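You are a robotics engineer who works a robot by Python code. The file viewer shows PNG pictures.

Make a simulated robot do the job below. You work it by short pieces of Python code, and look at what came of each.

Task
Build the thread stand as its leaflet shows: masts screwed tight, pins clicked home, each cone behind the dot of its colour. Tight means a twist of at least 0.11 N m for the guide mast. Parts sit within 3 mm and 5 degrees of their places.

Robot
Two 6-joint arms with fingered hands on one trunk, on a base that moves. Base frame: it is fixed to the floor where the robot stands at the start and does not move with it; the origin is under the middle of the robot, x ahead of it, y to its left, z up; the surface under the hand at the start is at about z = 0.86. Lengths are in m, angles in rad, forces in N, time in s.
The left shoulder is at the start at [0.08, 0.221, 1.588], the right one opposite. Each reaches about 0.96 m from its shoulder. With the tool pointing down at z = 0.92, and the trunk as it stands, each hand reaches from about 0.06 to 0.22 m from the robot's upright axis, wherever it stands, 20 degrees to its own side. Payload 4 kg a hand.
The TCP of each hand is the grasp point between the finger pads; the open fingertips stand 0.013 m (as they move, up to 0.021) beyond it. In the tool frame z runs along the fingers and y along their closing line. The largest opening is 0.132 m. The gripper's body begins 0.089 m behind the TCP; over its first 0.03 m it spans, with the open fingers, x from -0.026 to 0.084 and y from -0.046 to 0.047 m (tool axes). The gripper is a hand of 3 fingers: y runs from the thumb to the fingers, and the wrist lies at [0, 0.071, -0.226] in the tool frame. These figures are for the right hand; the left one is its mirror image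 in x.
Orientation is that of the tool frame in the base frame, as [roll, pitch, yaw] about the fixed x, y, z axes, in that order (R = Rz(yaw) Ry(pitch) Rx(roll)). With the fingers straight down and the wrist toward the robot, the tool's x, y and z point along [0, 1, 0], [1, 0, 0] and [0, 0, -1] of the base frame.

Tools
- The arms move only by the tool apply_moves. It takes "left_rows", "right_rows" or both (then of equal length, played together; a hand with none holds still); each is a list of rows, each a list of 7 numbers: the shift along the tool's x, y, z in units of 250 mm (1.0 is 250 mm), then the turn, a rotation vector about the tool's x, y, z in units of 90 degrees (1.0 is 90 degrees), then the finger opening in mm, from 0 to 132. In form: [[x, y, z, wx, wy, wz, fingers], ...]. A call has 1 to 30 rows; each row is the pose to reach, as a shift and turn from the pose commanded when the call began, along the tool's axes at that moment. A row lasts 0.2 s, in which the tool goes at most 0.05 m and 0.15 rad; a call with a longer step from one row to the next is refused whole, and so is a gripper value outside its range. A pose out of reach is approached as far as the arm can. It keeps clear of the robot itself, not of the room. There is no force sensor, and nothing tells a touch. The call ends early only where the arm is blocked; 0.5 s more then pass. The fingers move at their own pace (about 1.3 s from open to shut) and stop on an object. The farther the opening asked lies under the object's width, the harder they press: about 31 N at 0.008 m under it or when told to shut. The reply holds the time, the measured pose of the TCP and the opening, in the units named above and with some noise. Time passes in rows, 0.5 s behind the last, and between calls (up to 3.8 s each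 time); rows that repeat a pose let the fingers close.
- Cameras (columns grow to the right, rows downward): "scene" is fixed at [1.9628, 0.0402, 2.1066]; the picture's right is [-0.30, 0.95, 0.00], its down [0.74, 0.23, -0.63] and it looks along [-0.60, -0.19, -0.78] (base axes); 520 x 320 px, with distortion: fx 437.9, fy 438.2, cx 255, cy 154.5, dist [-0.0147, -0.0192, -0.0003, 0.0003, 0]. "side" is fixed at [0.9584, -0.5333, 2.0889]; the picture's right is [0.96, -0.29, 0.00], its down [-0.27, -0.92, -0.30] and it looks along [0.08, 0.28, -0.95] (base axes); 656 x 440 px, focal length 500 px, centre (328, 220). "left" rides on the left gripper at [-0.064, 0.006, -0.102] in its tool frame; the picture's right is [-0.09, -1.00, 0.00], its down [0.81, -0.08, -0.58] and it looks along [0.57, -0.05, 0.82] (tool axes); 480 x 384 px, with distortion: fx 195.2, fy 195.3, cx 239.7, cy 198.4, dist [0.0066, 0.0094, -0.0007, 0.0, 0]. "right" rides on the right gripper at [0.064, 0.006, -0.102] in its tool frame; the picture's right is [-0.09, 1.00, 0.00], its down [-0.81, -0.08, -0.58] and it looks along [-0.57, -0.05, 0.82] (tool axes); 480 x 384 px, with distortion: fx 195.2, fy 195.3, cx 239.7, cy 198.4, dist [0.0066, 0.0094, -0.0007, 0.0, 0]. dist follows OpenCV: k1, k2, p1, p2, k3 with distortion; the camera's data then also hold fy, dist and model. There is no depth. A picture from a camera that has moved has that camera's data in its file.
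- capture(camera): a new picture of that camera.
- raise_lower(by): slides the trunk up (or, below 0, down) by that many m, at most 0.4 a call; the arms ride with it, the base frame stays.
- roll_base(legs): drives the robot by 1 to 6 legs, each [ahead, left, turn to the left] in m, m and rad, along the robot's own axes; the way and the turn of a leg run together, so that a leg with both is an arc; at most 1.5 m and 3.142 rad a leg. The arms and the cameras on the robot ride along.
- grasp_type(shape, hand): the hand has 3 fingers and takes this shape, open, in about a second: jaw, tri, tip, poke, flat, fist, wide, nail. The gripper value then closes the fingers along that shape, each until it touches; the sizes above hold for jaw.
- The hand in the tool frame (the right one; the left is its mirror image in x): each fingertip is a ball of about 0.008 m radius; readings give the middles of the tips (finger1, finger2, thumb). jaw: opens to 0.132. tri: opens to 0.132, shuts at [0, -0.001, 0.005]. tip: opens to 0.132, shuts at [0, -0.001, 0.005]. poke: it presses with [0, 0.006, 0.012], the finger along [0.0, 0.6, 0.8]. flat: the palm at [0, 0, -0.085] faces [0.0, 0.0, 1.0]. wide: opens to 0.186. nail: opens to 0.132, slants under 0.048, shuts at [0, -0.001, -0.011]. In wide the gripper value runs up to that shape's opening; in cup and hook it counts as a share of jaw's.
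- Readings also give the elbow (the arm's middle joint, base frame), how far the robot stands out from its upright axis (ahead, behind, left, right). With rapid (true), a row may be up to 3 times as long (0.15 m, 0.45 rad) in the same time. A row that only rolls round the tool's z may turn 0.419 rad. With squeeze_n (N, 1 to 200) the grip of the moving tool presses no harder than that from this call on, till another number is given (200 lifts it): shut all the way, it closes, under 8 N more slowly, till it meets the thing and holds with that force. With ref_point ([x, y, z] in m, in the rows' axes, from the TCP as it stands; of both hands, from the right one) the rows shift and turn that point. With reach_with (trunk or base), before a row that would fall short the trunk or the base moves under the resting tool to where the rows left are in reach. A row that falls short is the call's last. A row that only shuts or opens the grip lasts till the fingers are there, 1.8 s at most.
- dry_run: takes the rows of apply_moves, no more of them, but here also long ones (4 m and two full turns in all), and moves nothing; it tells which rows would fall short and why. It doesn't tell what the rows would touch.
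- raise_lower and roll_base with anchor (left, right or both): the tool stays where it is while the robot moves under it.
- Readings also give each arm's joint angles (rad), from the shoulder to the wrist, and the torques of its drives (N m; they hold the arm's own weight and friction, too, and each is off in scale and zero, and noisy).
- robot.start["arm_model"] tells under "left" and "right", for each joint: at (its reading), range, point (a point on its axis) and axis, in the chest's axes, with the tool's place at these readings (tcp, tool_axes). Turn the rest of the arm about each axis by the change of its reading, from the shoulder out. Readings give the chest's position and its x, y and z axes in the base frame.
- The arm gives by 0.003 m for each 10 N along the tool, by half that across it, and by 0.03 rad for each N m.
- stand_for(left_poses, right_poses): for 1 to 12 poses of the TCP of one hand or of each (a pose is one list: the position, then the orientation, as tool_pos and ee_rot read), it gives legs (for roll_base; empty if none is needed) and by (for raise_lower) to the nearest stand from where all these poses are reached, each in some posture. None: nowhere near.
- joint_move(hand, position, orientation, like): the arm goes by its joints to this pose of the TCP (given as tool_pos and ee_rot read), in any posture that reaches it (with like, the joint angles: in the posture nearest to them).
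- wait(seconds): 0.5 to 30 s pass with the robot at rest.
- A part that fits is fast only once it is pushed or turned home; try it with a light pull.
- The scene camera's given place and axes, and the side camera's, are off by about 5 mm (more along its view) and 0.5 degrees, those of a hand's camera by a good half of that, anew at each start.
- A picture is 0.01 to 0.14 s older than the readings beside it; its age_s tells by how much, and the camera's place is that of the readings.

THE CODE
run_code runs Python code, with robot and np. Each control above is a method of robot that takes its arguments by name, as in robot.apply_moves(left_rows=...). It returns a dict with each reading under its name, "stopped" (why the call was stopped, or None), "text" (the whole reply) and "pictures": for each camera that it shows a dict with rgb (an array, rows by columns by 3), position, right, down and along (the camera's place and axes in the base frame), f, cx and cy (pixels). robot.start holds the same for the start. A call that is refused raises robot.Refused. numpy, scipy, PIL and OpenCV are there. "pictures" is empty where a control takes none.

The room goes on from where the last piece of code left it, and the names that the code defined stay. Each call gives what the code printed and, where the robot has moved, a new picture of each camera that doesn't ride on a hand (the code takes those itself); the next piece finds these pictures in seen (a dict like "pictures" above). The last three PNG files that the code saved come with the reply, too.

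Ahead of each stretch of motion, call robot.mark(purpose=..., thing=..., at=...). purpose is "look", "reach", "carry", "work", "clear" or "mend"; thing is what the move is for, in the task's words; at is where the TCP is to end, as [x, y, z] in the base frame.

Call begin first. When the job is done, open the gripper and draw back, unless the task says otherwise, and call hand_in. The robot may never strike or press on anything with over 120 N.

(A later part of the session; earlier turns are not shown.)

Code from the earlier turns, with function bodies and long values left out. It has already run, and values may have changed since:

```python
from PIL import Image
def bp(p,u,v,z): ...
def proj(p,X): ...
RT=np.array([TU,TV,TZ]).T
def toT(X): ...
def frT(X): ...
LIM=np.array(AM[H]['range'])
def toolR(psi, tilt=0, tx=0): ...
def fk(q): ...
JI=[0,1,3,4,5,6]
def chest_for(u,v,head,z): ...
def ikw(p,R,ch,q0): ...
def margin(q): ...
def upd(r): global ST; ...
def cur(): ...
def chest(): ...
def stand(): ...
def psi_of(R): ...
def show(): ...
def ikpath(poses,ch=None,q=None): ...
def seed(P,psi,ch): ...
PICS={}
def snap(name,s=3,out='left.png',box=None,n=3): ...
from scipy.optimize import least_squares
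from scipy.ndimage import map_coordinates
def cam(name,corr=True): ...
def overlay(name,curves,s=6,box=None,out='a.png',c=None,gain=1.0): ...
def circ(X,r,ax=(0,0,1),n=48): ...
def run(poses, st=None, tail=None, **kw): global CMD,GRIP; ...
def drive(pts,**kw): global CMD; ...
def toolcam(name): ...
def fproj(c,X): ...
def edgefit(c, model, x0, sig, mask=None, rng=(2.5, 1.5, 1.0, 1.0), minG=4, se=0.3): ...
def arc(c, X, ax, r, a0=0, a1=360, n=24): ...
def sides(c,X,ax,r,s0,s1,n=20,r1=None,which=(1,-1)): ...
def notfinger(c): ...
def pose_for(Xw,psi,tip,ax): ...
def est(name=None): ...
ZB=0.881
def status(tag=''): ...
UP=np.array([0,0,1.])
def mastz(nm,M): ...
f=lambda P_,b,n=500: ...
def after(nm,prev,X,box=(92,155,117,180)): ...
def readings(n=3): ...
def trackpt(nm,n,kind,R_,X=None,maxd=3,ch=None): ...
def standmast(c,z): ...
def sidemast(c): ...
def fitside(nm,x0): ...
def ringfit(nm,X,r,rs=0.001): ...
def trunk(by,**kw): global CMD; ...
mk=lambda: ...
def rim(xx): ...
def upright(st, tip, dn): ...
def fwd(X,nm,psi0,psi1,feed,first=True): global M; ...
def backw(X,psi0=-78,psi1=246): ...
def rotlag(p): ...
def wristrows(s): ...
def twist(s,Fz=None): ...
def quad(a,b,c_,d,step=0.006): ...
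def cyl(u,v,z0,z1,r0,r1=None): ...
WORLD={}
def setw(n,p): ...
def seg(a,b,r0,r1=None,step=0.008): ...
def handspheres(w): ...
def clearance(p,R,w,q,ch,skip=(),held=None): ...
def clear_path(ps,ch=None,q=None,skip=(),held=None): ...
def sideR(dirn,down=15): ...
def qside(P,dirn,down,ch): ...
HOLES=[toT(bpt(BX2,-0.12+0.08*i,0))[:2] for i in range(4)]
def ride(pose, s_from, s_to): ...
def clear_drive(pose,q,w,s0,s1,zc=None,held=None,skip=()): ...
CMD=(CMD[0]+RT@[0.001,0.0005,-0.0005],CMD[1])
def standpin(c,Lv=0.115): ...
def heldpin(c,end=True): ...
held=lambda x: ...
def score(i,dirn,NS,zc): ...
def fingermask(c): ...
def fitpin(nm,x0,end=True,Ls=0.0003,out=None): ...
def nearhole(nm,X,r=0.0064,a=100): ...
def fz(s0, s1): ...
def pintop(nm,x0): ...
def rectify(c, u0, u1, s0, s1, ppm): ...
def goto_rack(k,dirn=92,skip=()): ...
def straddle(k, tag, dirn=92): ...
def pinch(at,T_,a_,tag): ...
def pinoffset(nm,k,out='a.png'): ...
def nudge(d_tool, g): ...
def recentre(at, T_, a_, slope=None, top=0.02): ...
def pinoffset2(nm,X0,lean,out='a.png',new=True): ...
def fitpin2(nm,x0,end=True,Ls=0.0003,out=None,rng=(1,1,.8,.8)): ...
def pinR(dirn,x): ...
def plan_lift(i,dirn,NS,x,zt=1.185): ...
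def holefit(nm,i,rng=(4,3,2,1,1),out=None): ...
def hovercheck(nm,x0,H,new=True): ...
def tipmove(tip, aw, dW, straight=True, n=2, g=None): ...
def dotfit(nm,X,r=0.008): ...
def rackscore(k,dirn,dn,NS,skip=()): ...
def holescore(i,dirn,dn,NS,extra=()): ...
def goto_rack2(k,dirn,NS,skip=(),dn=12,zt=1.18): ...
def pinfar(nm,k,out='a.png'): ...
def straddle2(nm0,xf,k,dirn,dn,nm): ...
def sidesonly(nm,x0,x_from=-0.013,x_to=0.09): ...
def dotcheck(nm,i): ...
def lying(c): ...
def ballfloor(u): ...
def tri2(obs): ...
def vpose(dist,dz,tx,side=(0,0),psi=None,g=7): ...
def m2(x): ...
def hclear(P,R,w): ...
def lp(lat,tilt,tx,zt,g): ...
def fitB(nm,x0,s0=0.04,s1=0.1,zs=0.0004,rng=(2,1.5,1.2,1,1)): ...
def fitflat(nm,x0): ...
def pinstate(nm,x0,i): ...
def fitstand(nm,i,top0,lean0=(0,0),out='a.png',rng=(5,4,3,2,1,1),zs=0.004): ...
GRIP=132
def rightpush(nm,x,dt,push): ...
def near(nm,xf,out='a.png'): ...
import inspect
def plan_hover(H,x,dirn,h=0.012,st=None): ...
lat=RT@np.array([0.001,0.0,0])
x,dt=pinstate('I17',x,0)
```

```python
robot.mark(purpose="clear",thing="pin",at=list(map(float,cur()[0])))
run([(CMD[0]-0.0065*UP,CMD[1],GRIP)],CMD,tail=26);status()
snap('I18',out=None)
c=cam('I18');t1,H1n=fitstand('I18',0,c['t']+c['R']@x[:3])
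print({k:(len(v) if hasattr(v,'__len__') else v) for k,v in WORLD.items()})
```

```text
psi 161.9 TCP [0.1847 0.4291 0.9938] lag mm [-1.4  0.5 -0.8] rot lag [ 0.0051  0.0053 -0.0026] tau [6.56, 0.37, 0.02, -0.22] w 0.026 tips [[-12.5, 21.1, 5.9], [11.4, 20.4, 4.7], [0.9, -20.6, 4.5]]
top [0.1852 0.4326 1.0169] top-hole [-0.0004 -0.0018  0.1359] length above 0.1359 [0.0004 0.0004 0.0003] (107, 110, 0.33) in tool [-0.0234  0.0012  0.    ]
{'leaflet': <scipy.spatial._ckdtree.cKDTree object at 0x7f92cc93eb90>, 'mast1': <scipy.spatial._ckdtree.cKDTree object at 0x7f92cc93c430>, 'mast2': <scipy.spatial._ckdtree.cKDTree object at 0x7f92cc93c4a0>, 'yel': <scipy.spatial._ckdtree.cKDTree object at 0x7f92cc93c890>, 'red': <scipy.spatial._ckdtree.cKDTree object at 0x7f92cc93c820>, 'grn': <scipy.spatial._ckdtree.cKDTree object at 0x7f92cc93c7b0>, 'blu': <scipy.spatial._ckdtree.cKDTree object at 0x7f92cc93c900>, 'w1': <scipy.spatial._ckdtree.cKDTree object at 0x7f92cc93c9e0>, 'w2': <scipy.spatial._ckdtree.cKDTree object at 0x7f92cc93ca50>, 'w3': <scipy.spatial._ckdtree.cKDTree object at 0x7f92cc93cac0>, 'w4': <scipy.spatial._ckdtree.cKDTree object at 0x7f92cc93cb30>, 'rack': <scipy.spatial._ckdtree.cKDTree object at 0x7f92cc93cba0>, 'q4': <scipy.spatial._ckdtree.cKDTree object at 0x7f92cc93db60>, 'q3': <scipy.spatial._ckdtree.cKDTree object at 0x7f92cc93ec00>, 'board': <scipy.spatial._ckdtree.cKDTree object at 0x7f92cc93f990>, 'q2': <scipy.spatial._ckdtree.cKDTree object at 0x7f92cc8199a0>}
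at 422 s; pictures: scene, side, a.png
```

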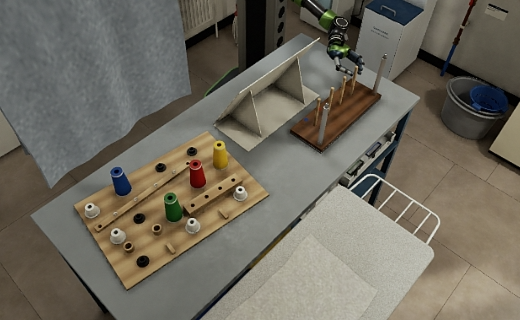

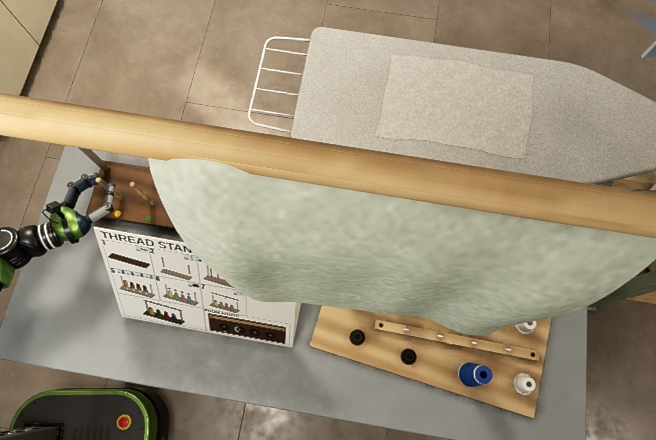

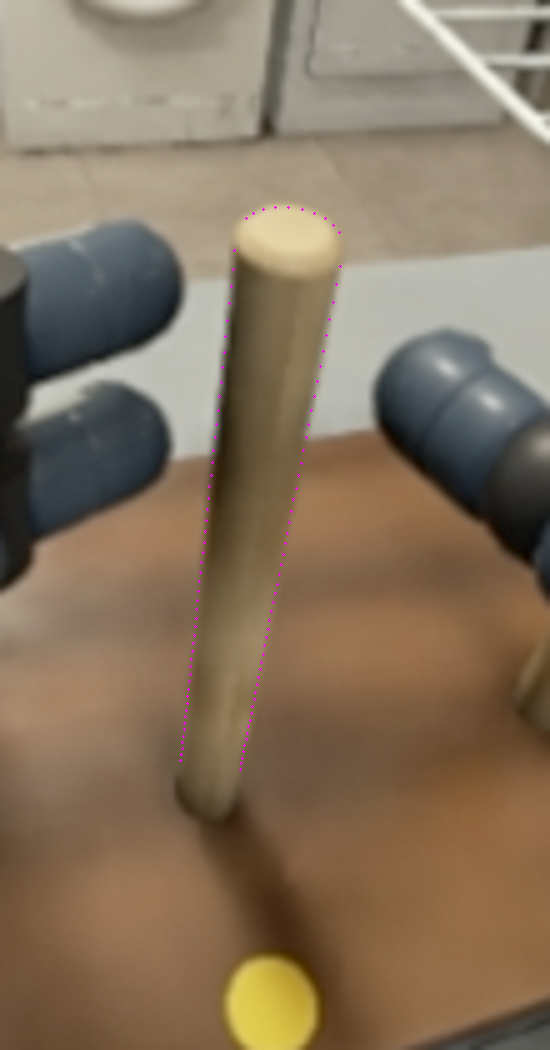

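```python
setw('q1',cyl(HOLES[0][0],HOLES[0][1],ZB,1.017,0.006))
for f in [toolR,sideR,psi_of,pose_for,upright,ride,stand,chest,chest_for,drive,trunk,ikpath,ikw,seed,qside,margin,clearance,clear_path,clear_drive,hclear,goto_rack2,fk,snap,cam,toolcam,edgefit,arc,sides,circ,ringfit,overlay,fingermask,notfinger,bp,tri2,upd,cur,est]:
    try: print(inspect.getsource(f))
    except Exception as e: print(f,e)
print(list(PICS.keys()))
```

```text
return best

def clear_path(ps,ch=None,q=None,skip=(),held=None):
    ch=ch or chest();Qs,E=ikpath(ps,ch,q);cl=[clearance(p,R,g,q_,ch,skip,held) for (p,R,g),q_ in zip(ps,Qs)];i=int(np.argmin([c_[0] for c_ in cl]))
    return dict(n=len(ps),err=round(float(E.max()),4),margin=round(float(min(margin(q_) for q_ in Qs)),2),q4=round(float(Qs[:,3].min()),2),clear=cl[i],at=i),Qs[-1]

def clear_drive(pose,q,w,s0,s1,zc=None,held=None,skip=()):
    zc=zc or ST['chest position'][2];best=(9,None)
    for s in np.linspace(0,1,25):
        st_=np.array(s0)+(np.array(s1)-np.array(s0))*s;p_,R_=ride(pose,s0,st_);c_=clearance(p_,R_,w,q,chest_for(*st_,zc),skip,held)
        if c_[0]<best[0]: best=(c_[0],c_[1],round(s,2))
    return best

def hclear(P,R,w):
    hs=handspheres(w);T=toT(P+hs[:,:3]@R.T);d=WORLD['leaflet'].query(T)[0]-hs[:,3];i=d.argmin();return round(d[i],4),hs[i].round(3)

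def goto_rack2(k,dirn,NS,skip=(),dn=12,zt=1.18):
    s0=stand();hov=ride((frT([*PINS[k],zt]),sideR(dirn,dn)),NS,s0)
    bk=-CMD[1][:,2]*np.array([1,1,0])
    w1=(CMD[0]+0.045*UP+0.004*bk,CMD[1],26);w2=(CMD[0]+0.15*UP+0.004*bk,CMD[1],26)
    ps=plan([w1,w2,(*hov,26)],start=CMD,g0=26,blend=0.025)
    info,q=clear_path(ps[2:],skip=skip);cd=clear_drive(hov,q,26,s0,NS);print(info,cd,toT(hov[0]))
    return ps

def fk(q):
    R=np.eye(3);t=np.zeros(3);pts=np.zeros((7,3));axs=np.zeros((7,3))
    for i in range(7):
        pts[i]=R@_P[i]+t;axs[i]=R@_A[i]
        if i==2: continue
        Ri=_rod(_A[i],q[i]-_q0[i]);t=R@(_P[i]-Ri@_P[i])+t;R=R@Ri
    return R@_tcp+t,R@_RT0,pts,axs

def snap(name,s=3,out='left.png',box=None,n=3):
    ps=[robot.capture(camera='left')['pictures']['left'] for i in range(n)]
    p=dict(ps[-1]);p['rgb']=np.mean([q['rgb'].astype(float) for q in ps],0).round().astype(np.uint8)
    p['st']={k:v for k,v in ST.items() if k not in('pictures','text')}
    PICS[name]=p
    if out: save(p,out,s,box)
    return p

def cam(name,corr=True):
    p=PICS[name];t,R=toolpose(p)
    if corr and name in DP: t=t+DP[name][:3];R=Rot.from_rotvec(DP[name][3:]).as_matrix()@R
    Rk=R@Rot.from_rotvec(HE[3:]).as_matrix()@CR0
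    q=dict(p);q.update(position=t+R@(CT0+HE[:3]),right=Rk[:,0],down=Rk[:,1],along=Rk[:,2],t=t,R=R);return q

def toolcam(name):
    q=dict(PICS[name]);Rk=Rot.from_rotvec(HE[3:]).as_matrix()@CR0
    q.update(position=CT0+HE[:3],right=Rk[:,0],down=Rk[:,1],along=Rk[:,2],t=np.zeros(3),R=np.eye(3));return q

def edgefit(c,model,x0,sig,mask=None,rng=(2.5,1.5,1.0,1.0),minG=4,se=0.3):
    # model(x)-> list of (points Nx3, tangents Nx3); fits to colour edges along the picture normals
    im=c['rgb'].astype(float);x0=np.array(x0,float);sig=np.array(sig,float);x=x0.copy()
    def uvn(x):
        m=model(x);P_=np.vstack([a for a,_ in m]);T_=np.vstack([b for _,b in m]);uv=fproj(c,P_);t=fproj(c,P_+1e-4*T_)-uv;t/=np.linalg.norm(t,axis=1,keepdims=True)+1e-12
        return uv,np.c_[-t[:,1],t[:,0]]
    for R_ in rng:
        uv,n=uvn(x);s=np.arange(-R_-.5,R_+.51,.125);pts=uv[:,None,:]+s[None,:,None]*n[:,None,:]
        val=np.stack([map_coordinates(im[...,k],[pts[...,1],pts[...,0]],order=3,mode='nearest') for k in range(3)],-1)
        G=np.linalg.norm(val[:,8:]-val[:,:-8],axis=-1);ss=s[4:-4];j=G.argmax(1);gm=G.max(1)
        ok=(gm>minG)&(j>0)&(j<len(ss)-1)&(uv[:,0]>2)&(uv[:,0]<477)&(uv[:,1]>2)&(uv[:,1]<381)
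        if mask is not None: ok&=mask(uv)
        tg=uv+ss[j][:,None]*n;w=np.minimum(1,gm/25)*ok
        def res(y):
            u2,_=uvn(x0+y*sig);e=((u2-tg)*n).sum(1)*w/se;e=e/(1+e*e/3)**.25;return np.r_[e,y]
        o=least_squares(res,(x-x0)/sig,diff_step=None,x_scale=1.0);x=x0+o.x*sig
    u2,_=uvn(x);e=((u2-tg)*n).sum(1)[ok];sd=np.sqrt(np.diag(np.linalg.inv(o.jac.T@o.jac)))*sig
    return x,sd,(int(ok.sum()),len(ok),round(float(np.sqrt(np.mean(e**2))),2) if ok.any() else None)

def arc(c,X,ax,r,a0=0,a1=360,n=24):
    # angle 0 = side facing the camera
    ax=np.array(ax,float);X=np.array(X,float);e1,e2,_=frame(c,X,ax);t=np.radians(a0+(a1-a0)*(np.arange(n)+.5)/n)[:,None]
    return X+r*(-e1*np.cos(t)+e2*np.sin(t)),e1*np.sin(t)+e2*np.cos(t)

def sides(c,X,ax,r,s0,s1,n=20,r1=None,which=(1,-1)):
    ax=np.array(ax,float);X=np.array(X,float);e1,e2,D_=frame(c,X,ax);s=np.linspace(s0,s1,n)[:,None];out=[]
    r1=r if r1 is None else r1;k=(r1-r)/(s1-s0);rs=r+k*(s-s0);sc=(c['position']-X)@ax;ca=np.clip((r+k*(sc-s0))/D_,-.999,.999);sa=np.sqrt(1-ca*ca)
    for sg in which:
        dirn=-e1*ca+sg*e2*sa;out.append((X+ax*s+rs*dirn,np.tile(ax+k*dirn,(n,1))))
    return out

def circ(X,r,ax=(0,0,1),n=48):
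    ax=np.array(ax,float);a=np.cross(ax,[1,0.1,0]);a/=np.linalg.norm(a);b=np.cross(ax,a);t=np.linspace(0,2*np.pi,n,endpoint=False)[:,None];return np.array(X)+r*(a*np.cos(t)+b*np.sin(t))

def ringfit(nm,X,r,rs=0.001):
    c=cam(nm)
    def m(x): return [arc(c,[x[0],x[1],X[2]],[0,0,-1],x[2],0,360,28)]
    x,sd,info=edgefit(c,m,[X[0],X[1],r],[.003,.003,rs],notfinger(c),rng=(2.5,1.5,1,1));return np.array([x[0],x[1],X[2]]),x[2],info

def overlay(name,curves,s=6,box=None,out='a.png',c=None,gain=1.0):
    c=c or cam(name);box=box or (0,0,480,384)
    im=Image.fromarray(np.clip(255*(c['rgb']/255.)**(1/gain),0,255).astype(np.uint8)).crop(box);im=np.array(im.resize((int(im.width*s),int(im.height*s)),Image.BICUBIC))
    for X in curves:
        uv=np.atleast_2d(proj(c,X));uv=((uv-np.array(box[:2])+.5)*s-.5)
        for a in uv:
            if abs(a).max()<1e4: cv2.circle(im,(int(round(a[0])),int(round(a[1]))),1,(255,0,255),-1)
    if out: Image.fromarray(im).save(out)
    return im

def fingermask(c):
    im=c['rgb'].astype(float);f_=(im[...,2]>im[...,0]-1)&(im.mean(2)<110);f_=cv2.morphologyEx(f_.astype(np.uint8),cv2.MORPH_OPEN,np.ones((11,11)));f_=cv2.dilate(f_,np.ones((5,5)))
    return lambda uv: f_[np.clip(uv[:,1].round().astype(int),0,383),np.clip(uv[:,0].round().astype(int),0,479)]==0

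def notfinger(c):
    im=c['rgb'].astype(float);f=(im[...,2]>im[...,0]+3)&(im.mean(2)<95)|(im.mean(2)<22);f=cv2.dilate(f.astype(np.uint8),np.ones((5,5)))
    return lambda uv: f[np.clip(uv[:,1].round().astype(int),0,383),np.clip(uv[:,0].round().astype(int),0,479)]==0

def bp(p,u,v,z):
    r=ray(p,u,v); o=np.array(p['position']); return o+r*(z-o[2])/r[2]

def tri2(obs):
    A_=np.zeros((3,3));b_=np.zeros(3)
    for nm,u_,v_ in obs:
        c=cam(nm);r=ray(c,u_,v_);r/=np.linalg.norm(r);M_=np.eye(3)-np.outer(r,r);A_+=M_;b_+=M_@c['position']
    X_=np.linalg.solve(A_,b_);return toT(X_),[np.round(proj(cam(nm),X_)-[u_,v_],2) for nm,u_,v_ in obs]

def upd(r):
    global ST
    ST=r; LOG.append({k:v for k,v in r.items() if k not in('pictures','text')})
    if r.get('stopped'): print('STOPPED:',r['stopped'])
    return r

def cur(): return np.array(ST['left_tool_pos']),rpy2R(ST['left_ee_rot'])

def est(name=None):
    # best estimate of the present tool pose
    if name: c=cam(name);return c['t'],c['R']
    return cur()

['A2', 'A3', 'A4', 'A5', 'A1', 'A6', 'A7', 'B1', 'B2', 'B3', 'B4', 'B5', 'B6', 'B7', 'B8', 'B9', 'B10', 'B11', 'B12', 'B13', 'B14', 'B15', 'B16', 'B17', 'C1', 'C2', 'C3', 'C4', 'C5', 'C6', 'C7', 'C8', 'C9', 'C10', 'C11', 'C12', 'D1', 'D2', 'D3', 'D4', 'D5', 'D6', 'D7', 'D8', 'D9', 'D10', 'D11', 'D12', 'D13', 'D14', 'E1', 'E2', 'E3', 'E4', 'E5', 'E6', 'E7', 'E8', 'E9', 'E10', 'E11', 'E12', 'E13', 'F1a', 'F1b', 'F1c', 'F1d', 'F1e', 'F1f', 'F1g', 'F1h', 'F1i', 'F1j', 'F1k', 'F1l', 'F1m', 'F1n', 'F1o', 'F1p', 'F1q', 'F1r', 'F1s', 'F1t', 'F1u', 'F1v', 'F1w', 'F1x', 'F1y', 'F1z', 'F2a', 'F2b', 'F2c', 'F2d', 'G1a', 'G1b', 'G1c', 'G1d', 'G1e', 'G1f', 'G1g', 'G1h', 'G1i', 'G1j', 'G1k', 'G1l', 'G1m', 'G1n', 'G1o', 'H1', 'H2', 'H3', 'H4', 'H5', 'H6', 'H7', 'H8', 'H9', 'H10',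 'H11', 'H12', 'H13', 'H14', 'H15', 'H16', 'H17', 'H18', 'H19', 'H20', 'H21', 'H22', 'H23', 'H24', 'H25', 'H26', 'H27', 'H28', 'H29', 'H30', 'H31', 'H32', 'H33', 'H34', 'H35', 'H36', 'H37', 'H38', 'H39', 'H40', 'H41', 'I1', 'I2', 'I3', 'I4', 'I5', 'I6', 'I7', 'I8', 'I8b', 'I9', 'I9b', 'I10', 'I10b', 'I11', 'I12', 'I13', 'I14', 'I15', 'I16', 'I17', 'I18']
at 422 s; pictures: none, as the robot has not moved
```

```python
ims=[robot.capture(camera='scene')['pictures']['scene'] for i in range(4)]
SC=dict(ims[-1]);SC['rgb']=np.mean([i['rgb'].astype(float) for i in ims],0).round().astype(np.uint8)
Image.fromarray(SC['rgb']).crop((60,120,290,300)).resize((1150,900),Image.BICUBIC).save('a.png')
Image.fromarray(PICS['I1']['rgb']).resize((1200,960),Image.BICUBIC).save('b.png')
Image.fromarray(PICS['I6']['rgb']).resize((1200,960),Image.BICUBIC).save('c.png')
```

```text
at 422 s; pictures: a.png, b.png, c.png
```

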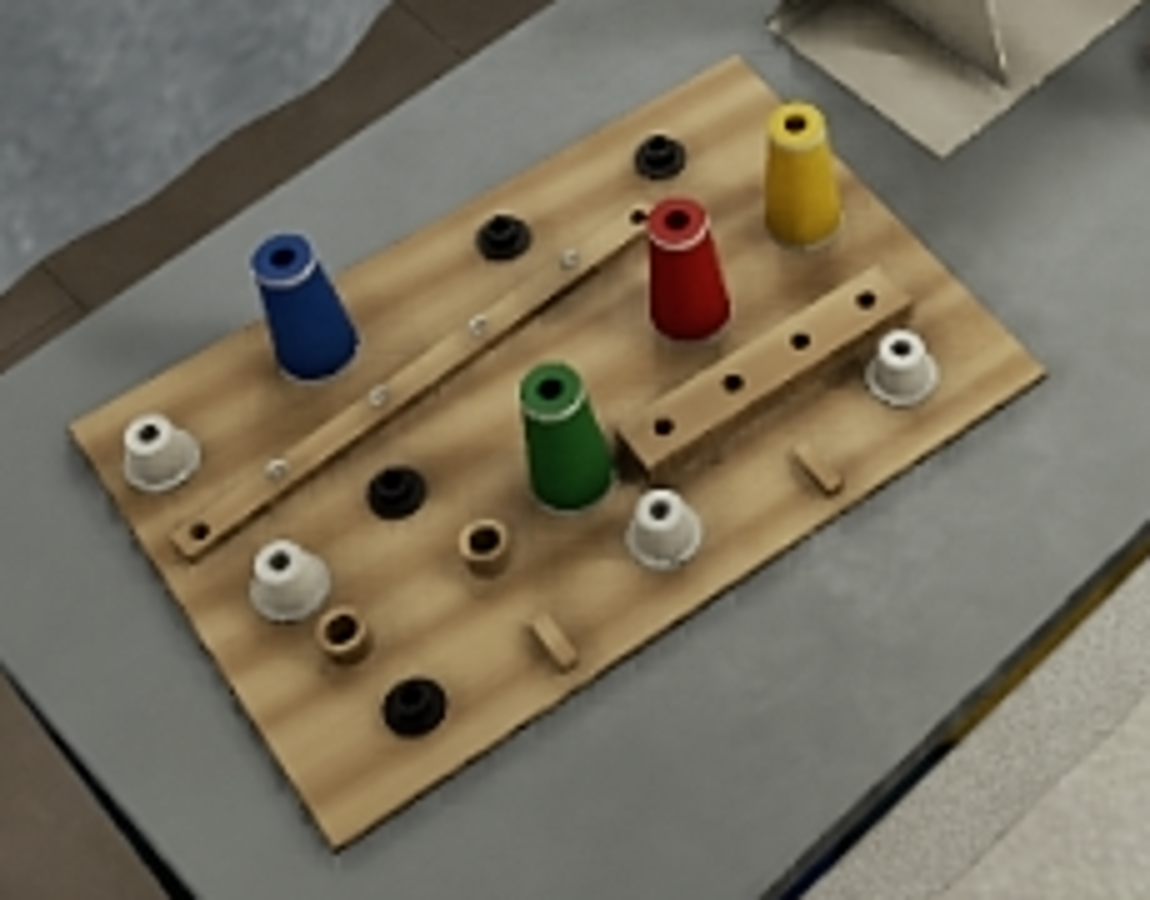

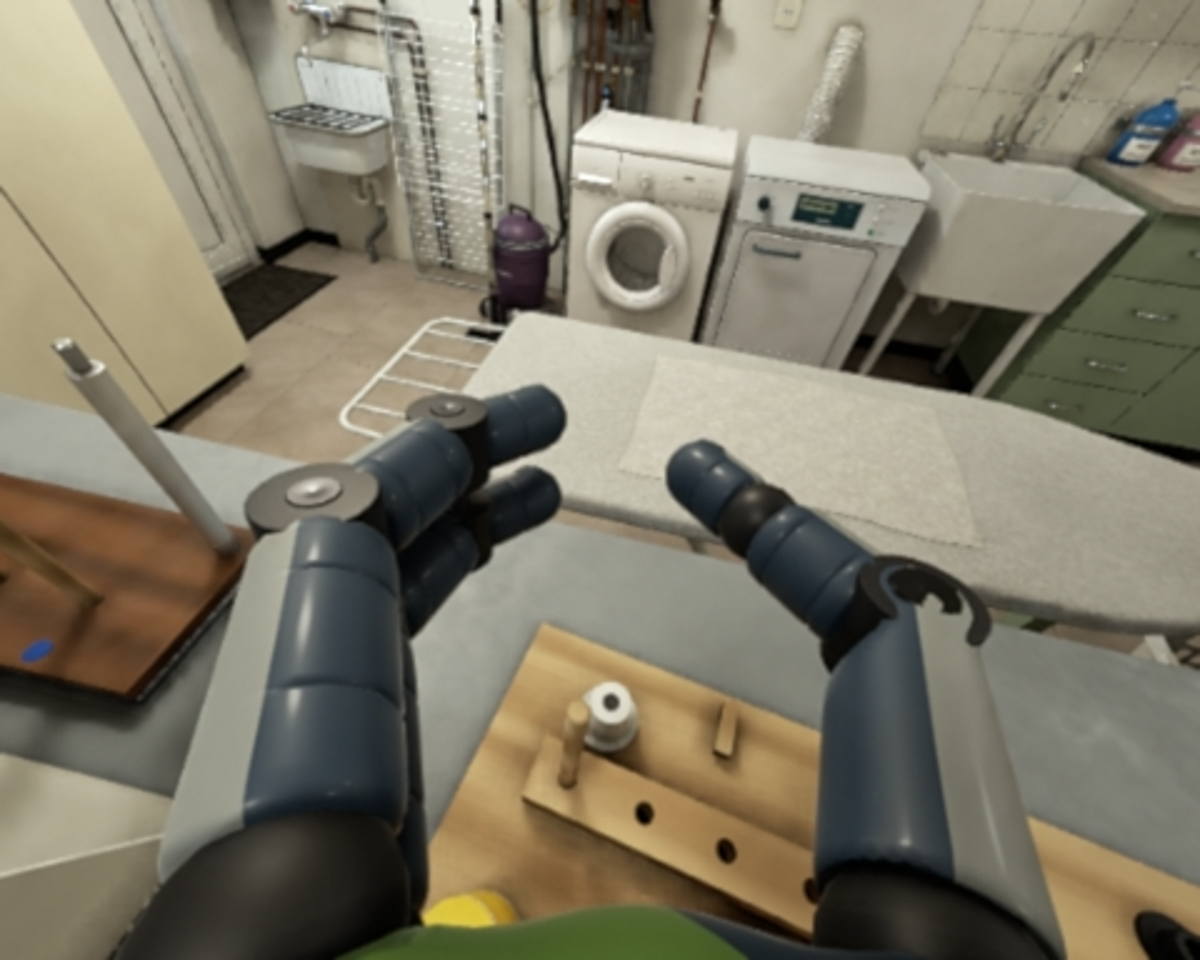

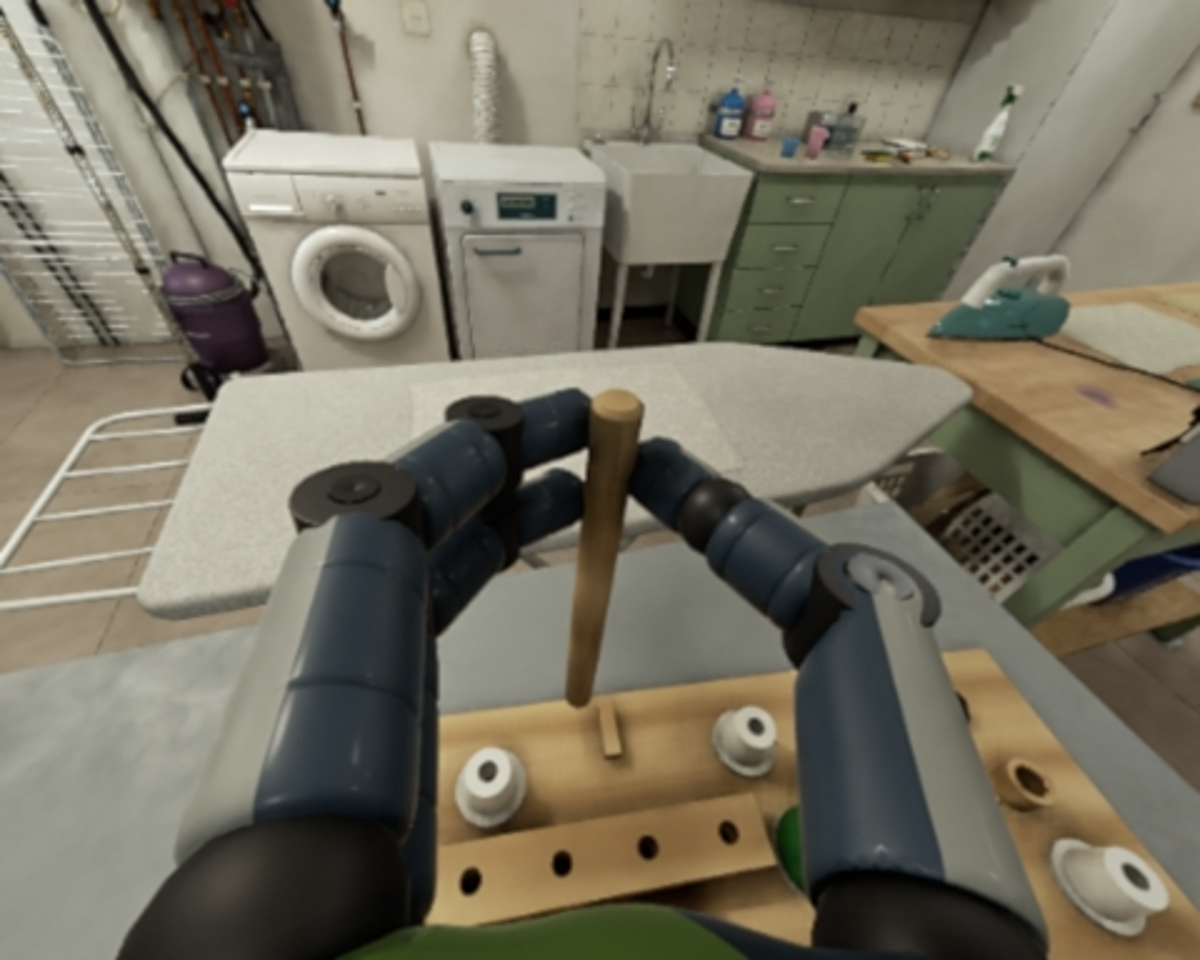

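```python
HOLD={'w1':(0.8465,0.457),'w2':(1.0377,0.434),'w3':(1.224,0.2926),'w4':(1.227,0.155)}
rows=[]
for k,(u,v) in HOLD.items():
    L=[]
    for nm in PICS:
        try: c=cam(nm)
        except Exception as e: continue
        X=frT([u,v,0.89]);d=X-c['position']
        if d@c['along']<0.05: continue
        uv=proj(c,X)
        if 25<uv[0]<455 and 25<uv[1]<350:
            px=c['rgb'][int(uv[1])-3:int(uv[1])+4,int(uv[0])-3:int(uv[0])+4].reshape(-1,3).mean(0)
            if px.min()>110: L.append((round(float(np.linalg.norm(d)),3),nm,round(float(np.degrees(np.arcsin(-d[2]/np.linalg.norm(d))))),uv.astype(int).tolist()))
    L.sort();print(k,L[:14]);rows.append((k,L))
tiles=[]
for k,L in rows:
    t=[]
    for d,nm,el,uv in (L[:3]+sorted(L[:25],key=lambda a:a[2])[:1]):
        h=int(0.045*195/d*1.2);t.append(np.array(Image.fromarray(PICS[nm]['rgb']).crop((uv[0]-h,uv[1]-h,uv[0]+h,uv[1]+h)).resize((280,280),Image.BICUBIC)))
    while len(t)<4: t.append(np.zeros((280,280,3),np.uint8))
    tiles.append(np.hstack(t))
Image.fromarray(np.vstack(tiles)).save('a.png')
ims=[robot.capture(camera='side')['pictures']['side'] for i in range(4)]
SD=dict(ims[-1]);SD['rgb']=np.mean([i['rgb'].astype(float) for i in ims],0).round().astype(np.uint8)
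Image.fromarray(SD['rgb']).crop((90,220,305,350)).resize((1290,780),Image.BICUBIC).save('b.png')
```

```text
w1 [(0.237, 'I3', 51, [261, 231]), (0.237, 'I4', 51, [261, 231]), (0.238, 'I2', 51, [261, 229]), (0.241, 'G1c', 49, [203, 225]), (0.243, 'G1b', 49, [203, 224]), (0.245, 'I5', 53, [259, 236]), (0.249, 'G1g', 47, [207, 218]), (0.251, 'G1f', 47, [206, 217]), (0.286, 'E3', 43, [124, 187]), (0.4, 'I1', 70, [245, 282]), (0.404, 'G1a', 68, [208, 273]), (0.427, 'F1a', 66, [182, 261]), (0.429, 'A7', 75, [265, 115]), (0.489, 'D10', 29, [275, 295])]
w2 [(0.244, 'E2', 53, [279, 218]), (0.253, 'E4', 55, [272, 224]), (0.279, 'A6', 62, [332, 123]), (0.28, 'G1d', 40, [364, 247]), (0.286, 'G1e', 42, [360, 252]), (0.297, 'G1i', 40, [358, 243]), (0.301, 'I3', 38, [448, 296]), (0.301, 'I4', 38, [448, 296]), (0.302, 'I2', 38, [447, 293]), (0.307, 'I5', 40, [439, 300]), (0.403, 'C1', 65, [375, 78]), (0.422, 'F1a', 68, [277, 282]), (0.431, 'G1a', 61, [308, 287]), (0.451, 'A7', 67, [171, 120])]
w3 [(0.286, 'A6', 60, [143, 131]), (0.344, 'A3', 40, [185, 72]), (0.353, 'A5', 67, [172, 120]), (0.373, 'A4', 62, [192, 116]), (0.445, 'F1q', 60, [309, 286]), (0.487, 'G1j', 51, [366, 283]), (0.542, 'A7', 50, [30, 48]), (0.9, 'E7', 13, [426, 54]), (0.906, 'E6', 14, [417, 67]), (0.94, 'E5', 21, [377, 122]), (0.975, 'F1t', 13, [439, 46]), (0.977, 'F1s', 13, [433, 54]), (1.044, 'F1r', 22, [372, 132])]
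w4 [(0.291, 'C4', 43, [75, 133]), (0.382, 'A5', 58, [83, 32]), (0.909, 'D13', 15, [68, 316]), (0.91, 'D8', 15, [69, 314]), (0.91, 'D9', 15, [69, 316]), (0.911, 'D7', 16, [68, 315]), (0.913, 'D4', 16, [61, 320]), (0.913, 'D5', 16, [62, 320]), (0.967, 'E5', 20, [418, 135]), (1.017, 'F2b', 10, [439, 131]), (1.017, 'F2c', 10, [438, 130]), (1.018, 'F2a', 10, [438, 131]), (1.02, 'F1z', 10, [435, 134]), (1.02, 'F2d', 10, [438, 130])]
at 422 s; pictures: a.png, b.png
```

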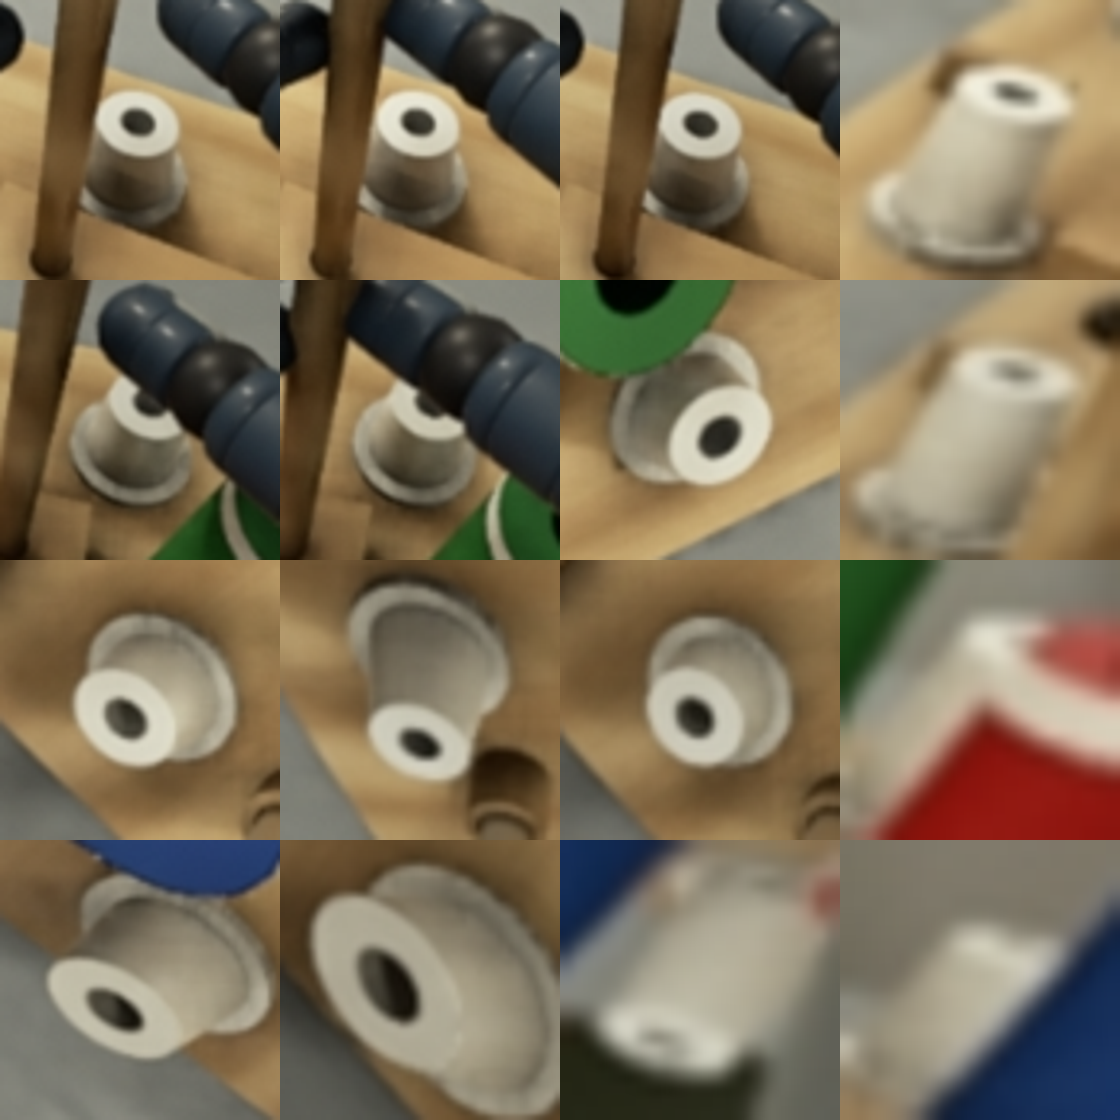

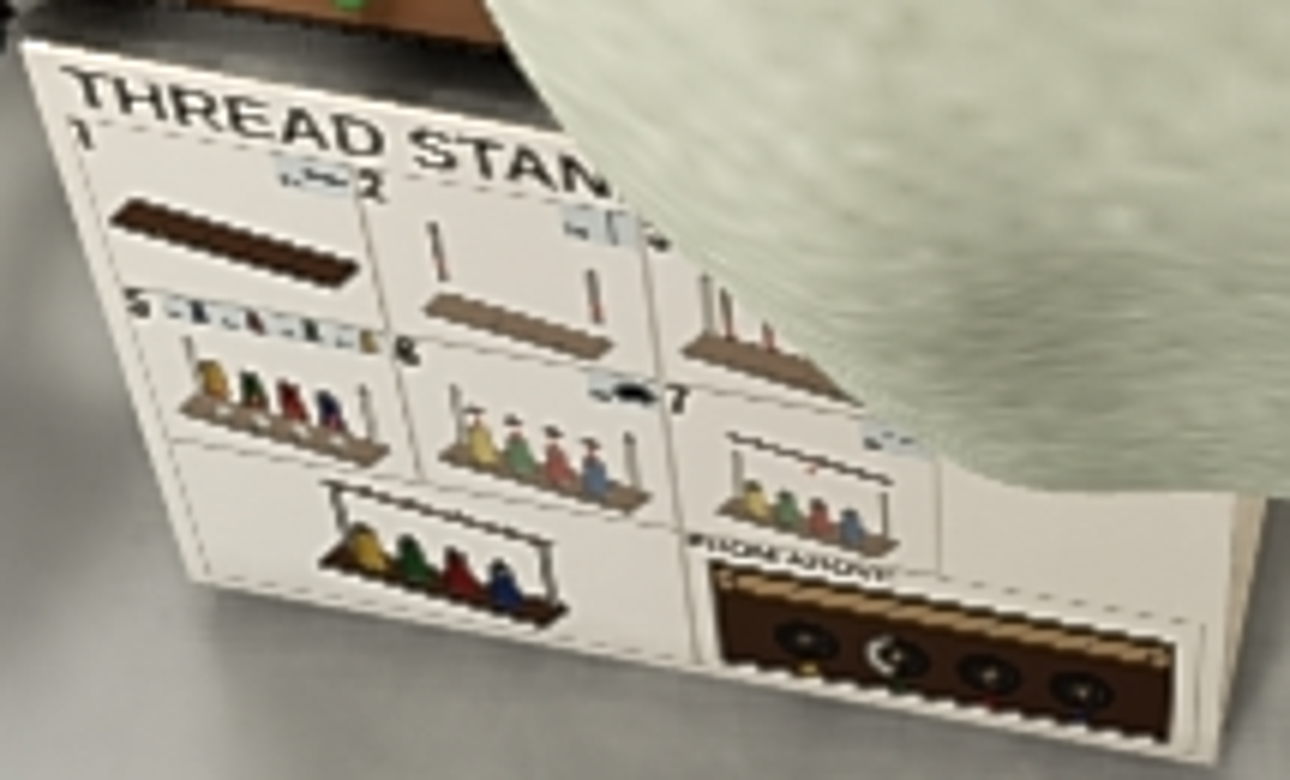

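```python
L=[]
for nm in PICS:
    try: c=cam(nm)
    except: continue
    X=frT([0.475,0.24,1.0]);d=X-c['position'];pT=toT(c['position'])
    if d@c['along']>0.05 and pT[1]<0.22:
        uv=proj(c,X)
        if 0<uv[0]<480 and 0<uv[1]<384: L.append((round(float(np.linalg.norm(d)),3),nm,uv.astype(int).tolist(),pT))
L.sort(key=lambda a:a[0]);print(L[:10])
import os;print([f for f in os.listdir('.') if f.endswith('png')])
Image.fromarray(PICS[L[0][1]]['rgb']).resize((1440,1152),Image.BICUBIC).save('a.png')
```

```text
[(0.259, 'A2', [248, 145], array([0.4917, 0.0054, 1.1081]))]
['tray.png', 'leaf.png', 'a.png', 'c.png', 'scene.png', 'left.png', 'b.png', 'right.png']
at 422 s; pictures: a.png
```

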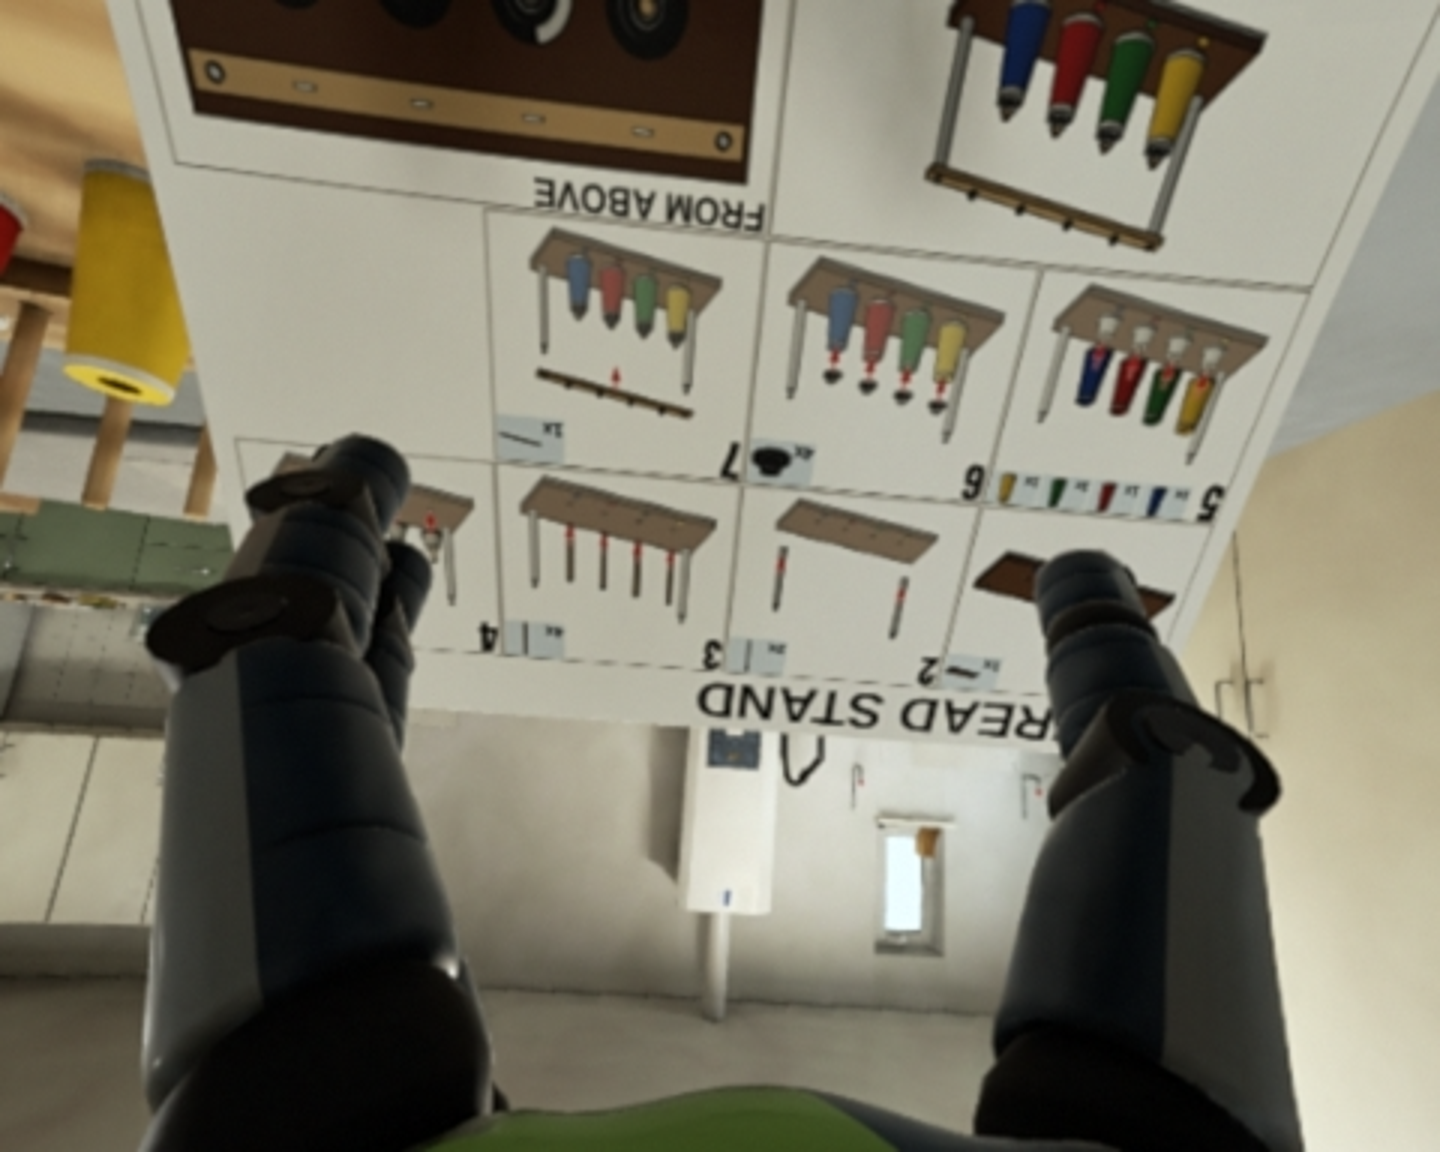

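```python
def multifit(cs,model,x0,sig,masks=None,rng=(2.5,1.5,1.0,1.0),minG=6,se=0.3):
    x0=np.array(x0,float);sig=np.array(sig,float);x=x0.copy()
    def uvn(c,k,x):
        m=model(c,k,x);P_=np.vstack([a for a,_ in m]);T_=np.vstack([b for _,b in m]);uv=fproj(c,P_);t=fproj(c,P_+1e-4*T_)-uv;t/=np.linalg.norm(t,axis=1,keepdims=True)+1e-12
        return uv,np.c_[-t[:,1],t[:,0]]
    for R_ in rng:
        D=[]
        for k,c in enumerate(cs):
            im=c['rgb'].astype(float);uv,n=uvn(c,k,x);s=np.arange(-R_-.5,R_+.51,.125);pts=uv[:,None,:]+s[None,:,None]*n[:,None,:]
            val=np.stack([map_coordinates(im[...,j],[pts[...,1],pts[...,0]],order=3,mode='nearest') for j in range(3)],-1)
            G=np.linalg.norm(val[:,8:]-val[:,:-8],axis=-1);ss=s[4:-4];j=G.argmax(1);gm=G.max(1)
            ok=(gm>minG)&(j>0)&(j<len(ss)-1)&(uv[:,0]>2)&(uv[:,0]<477)&(uv[:,1]>2)&(uv[:,1]<381)
            if masks is not None: ok&=masks[k](uv)
            D.append((uv+ss[j][:,None]*n,n,np.minimum(1,gm/25)*ok,ok))
        def res(y):
            o=[]
            for k,c in enumerate(cs):
                u2,_=uvn(c,k,x0+y*sig);e=((u2-D[k][0])*D[k][1]).sum(1)*D[k][2]/se;o.append(e/(1+e*e/3)**.25)
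            return np.r_[np.concatenate(o),y]
        o=least_squares(res,(x-x0)/sig);x=x0+o.x*sig
    sd=np.sqrt(np.diag(np.linalg.inv(o.jac.T@o.jac)))*sig
    return x,sd,[(int(d[3].sum()),round(float(np.sqrt(np.mean((((uvn(c,k,x)[0]-d[0])*d[1]).sum(1)[d[3]])**2))),2)) for k,(c,d) in enumerate(zip(cs,D))]
DN=np.array([0,0,-1.])
views=[('A6','w3'),('A3','w3'),('A5','w3'),('A4','w3'),('I2','w1'),('G1c','w1'),('E3','w1'),('I1','w1'),('C4','w4')]
cs=[cam(n) for n,_ in views]
def hm(c,k,x):
    zt,rt,rb,h,rf,r2=x[:6];X=frT([HOLD[views[k][1]][0],HOLD[views[k][1]][1],zt])+np.array([x[6+2*k],x[7+2*k],0])
    return [arc(c,X,DN,rt,0,360,28),arc(c,X,DN,rb,0,360,14),arc(c,X+DN*h,DN,rf,-100,100,24)]+sides(c,X,DN,rt,0.002,0.02,6,r1=rt+(r2-rt)*0.02/0.032)
x,sd,info=multifit(cs,hm,[0.903,0.014,0.0065,0.033,0.023,0.019]+[0]*18,[.003,.002,.001,.004,.002,.003]+[.002]*18,[notfinger(c) if 0 else fingermask(c) for c in cs]);print(x[:6],sd[:6],x[6:].reshape(-1,2)*1000,info)
t=[]
for k,c in enumerate(cs):
    uv=proj(c,frT([*HOLD[views[k][1]],0.89])).astype(int);t.append(overlay(views[k][0],[a for a,_ in hm(c,k,x)],7,(uv[0]-28,uv[1]-28,uv[0]+28,uv[1]+28),None))
Image.fromarray(np.vstack([np.hstack(t[i:i+3]) for i in (0,3,6)])).save('a.png')
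```

```text
[0.9016 0.015  0.0061 0.0298 0.0242 0.0184] [0.0006 0.     0.     0.0002 0.0001 0.0002] [[ 0.9573 -0.3602]
 [ 1.6583  0.758 ]
 [ 0.6365 -0.2624]
 [ 1.1634  0.1475]
 [-3.1283 -0.1212]
 [-0.6821  1.7081]
 [-0.291   0.7997]
 [-3.7333 -0.5878]
 [ 2.0996 -0.7272]] [(74, 0.15), (76, 0.21), (74, 0.2), (72, 0.17), (63, 0.24), (57, 0.3), (43, 0.24), (64, 0.25), (68, 0.23)]
at 422 s; pictures: a.png
```

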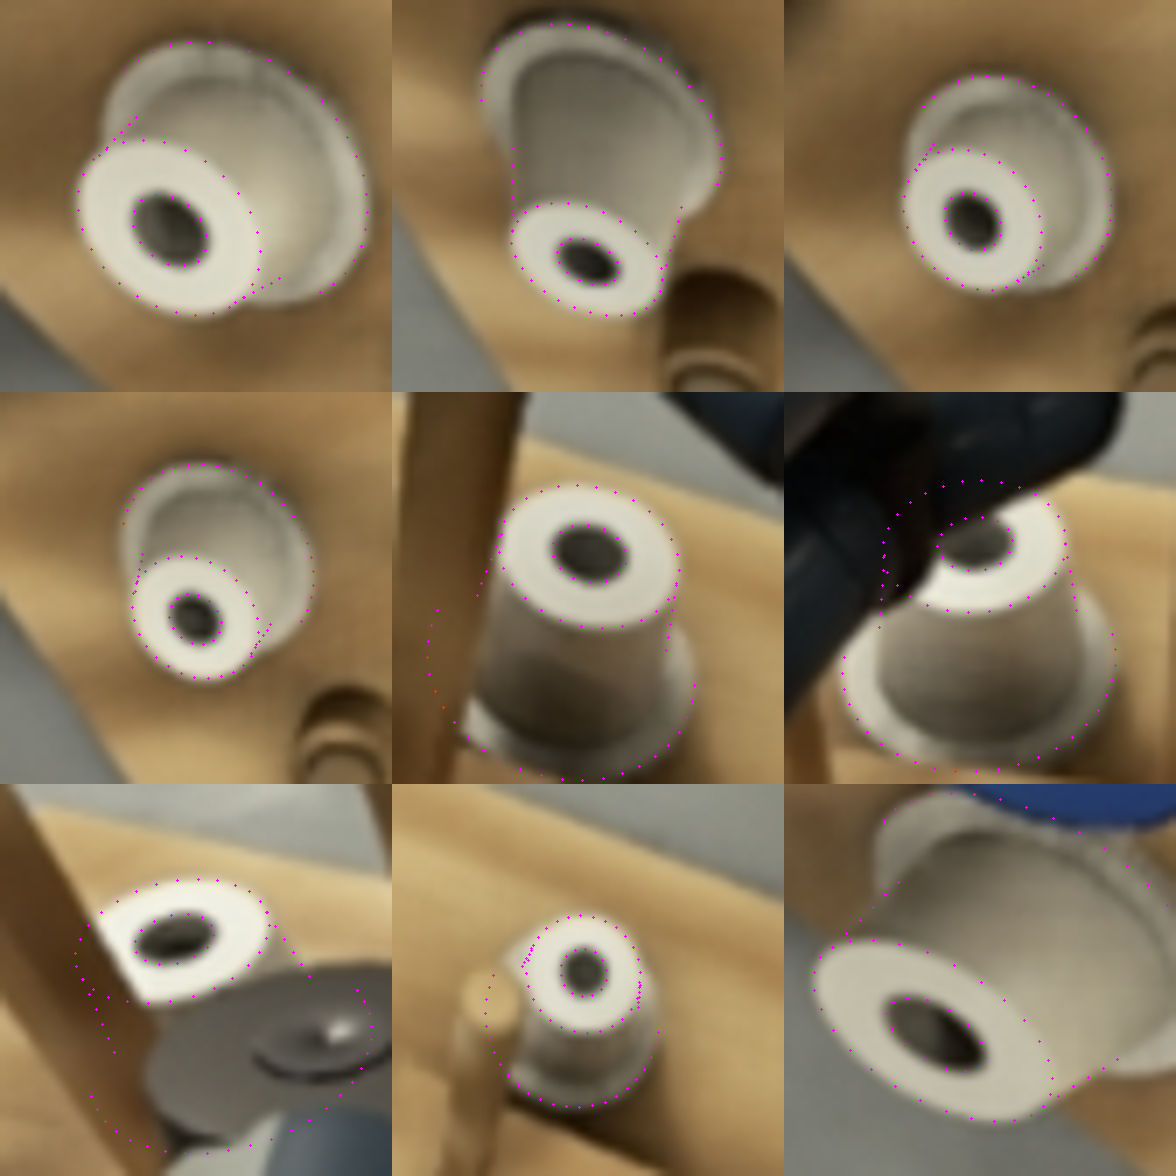

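```python
def sc(px,py,z): return toT(bp(SC,60+(px+.5)/5-.5,120+(py+.5)/5-.5,z))
known={'w1':((901,348),0.9016),'w2':((660,510),0.9016),'w3':((280,561),0.9016),'w4':((149,433),0.9016)}
offs=[np.array(HOLD[k])-sc(*p,z)[:2] for k,(p,z) in known.items()];print(offs);SOFF=np.mean(offs,0)
for n,p,z in [('sockA',(484,539),0.895),('sockB',(342,628),0.895),('blk1',(817,466),0.878),('blk2',(553,640),0.878),('cap1',(660,148),0.883),('cap2',(503,228),0.883),('cap3',(396,483),0.883),('cap4',(414,697),0.883),('barL',(638,216),0.8805),('barR',(200,531),0.8805),('t1',(740,56),0.868),('t2',(1045,372),0.868),('t3',(338,848),0.868),('t4',(70,430),0.868)]:
    print(n,sc(*p,z)[:2]+SOFF)
print(LIM, JI)
print(WORLD['rack'].data.min(0),WORLD['rack'].data.max(0),WORLD['leaflet'].data.min(0),WORLD['leaflet'].data.max(0))
show()
```

```text
[array([-0.0073,  0.0112]), array([-0.009 ,  0.0102]), array([-0.0108,  0.0114]), array([-0.0126,  0.0135])]
sockA [1.1254 0.368 ]
sockB [1.2244 0.3545]
blk1 [0.9367 0.4719]
blk2 [1.1359 0.4452]
cap1 [0.8325 0.1968]
cap2 [0.9579 0.1725]
cap3 [1.1366 0.2873]
cap4 [1.2196 0.4167]
barL [0.8836 0.2314]
barR [1.2448 0.2242]
t1 [0.7232 0.1609]
t2 [0.7743 0.5248]
t3 [1.3066 0.4539]
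t4 [1.2603 0.0873]
[[-1.8675  1.8675]
 [-1.1519  2.1642]
 [ 0.      0.    ]
 [ 0.0349  2.5656]
 [-2.8623  2.8623]
 [-2.0071  2.0071]
 [-3.002   3.002 ]] [0, 1, 3, 4, 5, 6]
[0.8   0.359 0.894] [1.018 0.429 0.894] [0.264  0.14   0.8565] [0.687 0.325 1.128]
t 422.3 TCP(T) [0.1847 0.4291 0.9938] psi 161.9 z(T) [ 0.3088  0.9389 -0.152 ] grip 0.026 stand [-0.006 -0.328 10.519] chest z 1.5298
  q [1.36, -0.061, 0.0, 1.374, 1.611, -0.983, -0.133] tau [2.18, 8.66, -0.3, 6.56, 0.37, 0.02, -0.22]
at 422 s; pictures: none, as the robot has not moved
```

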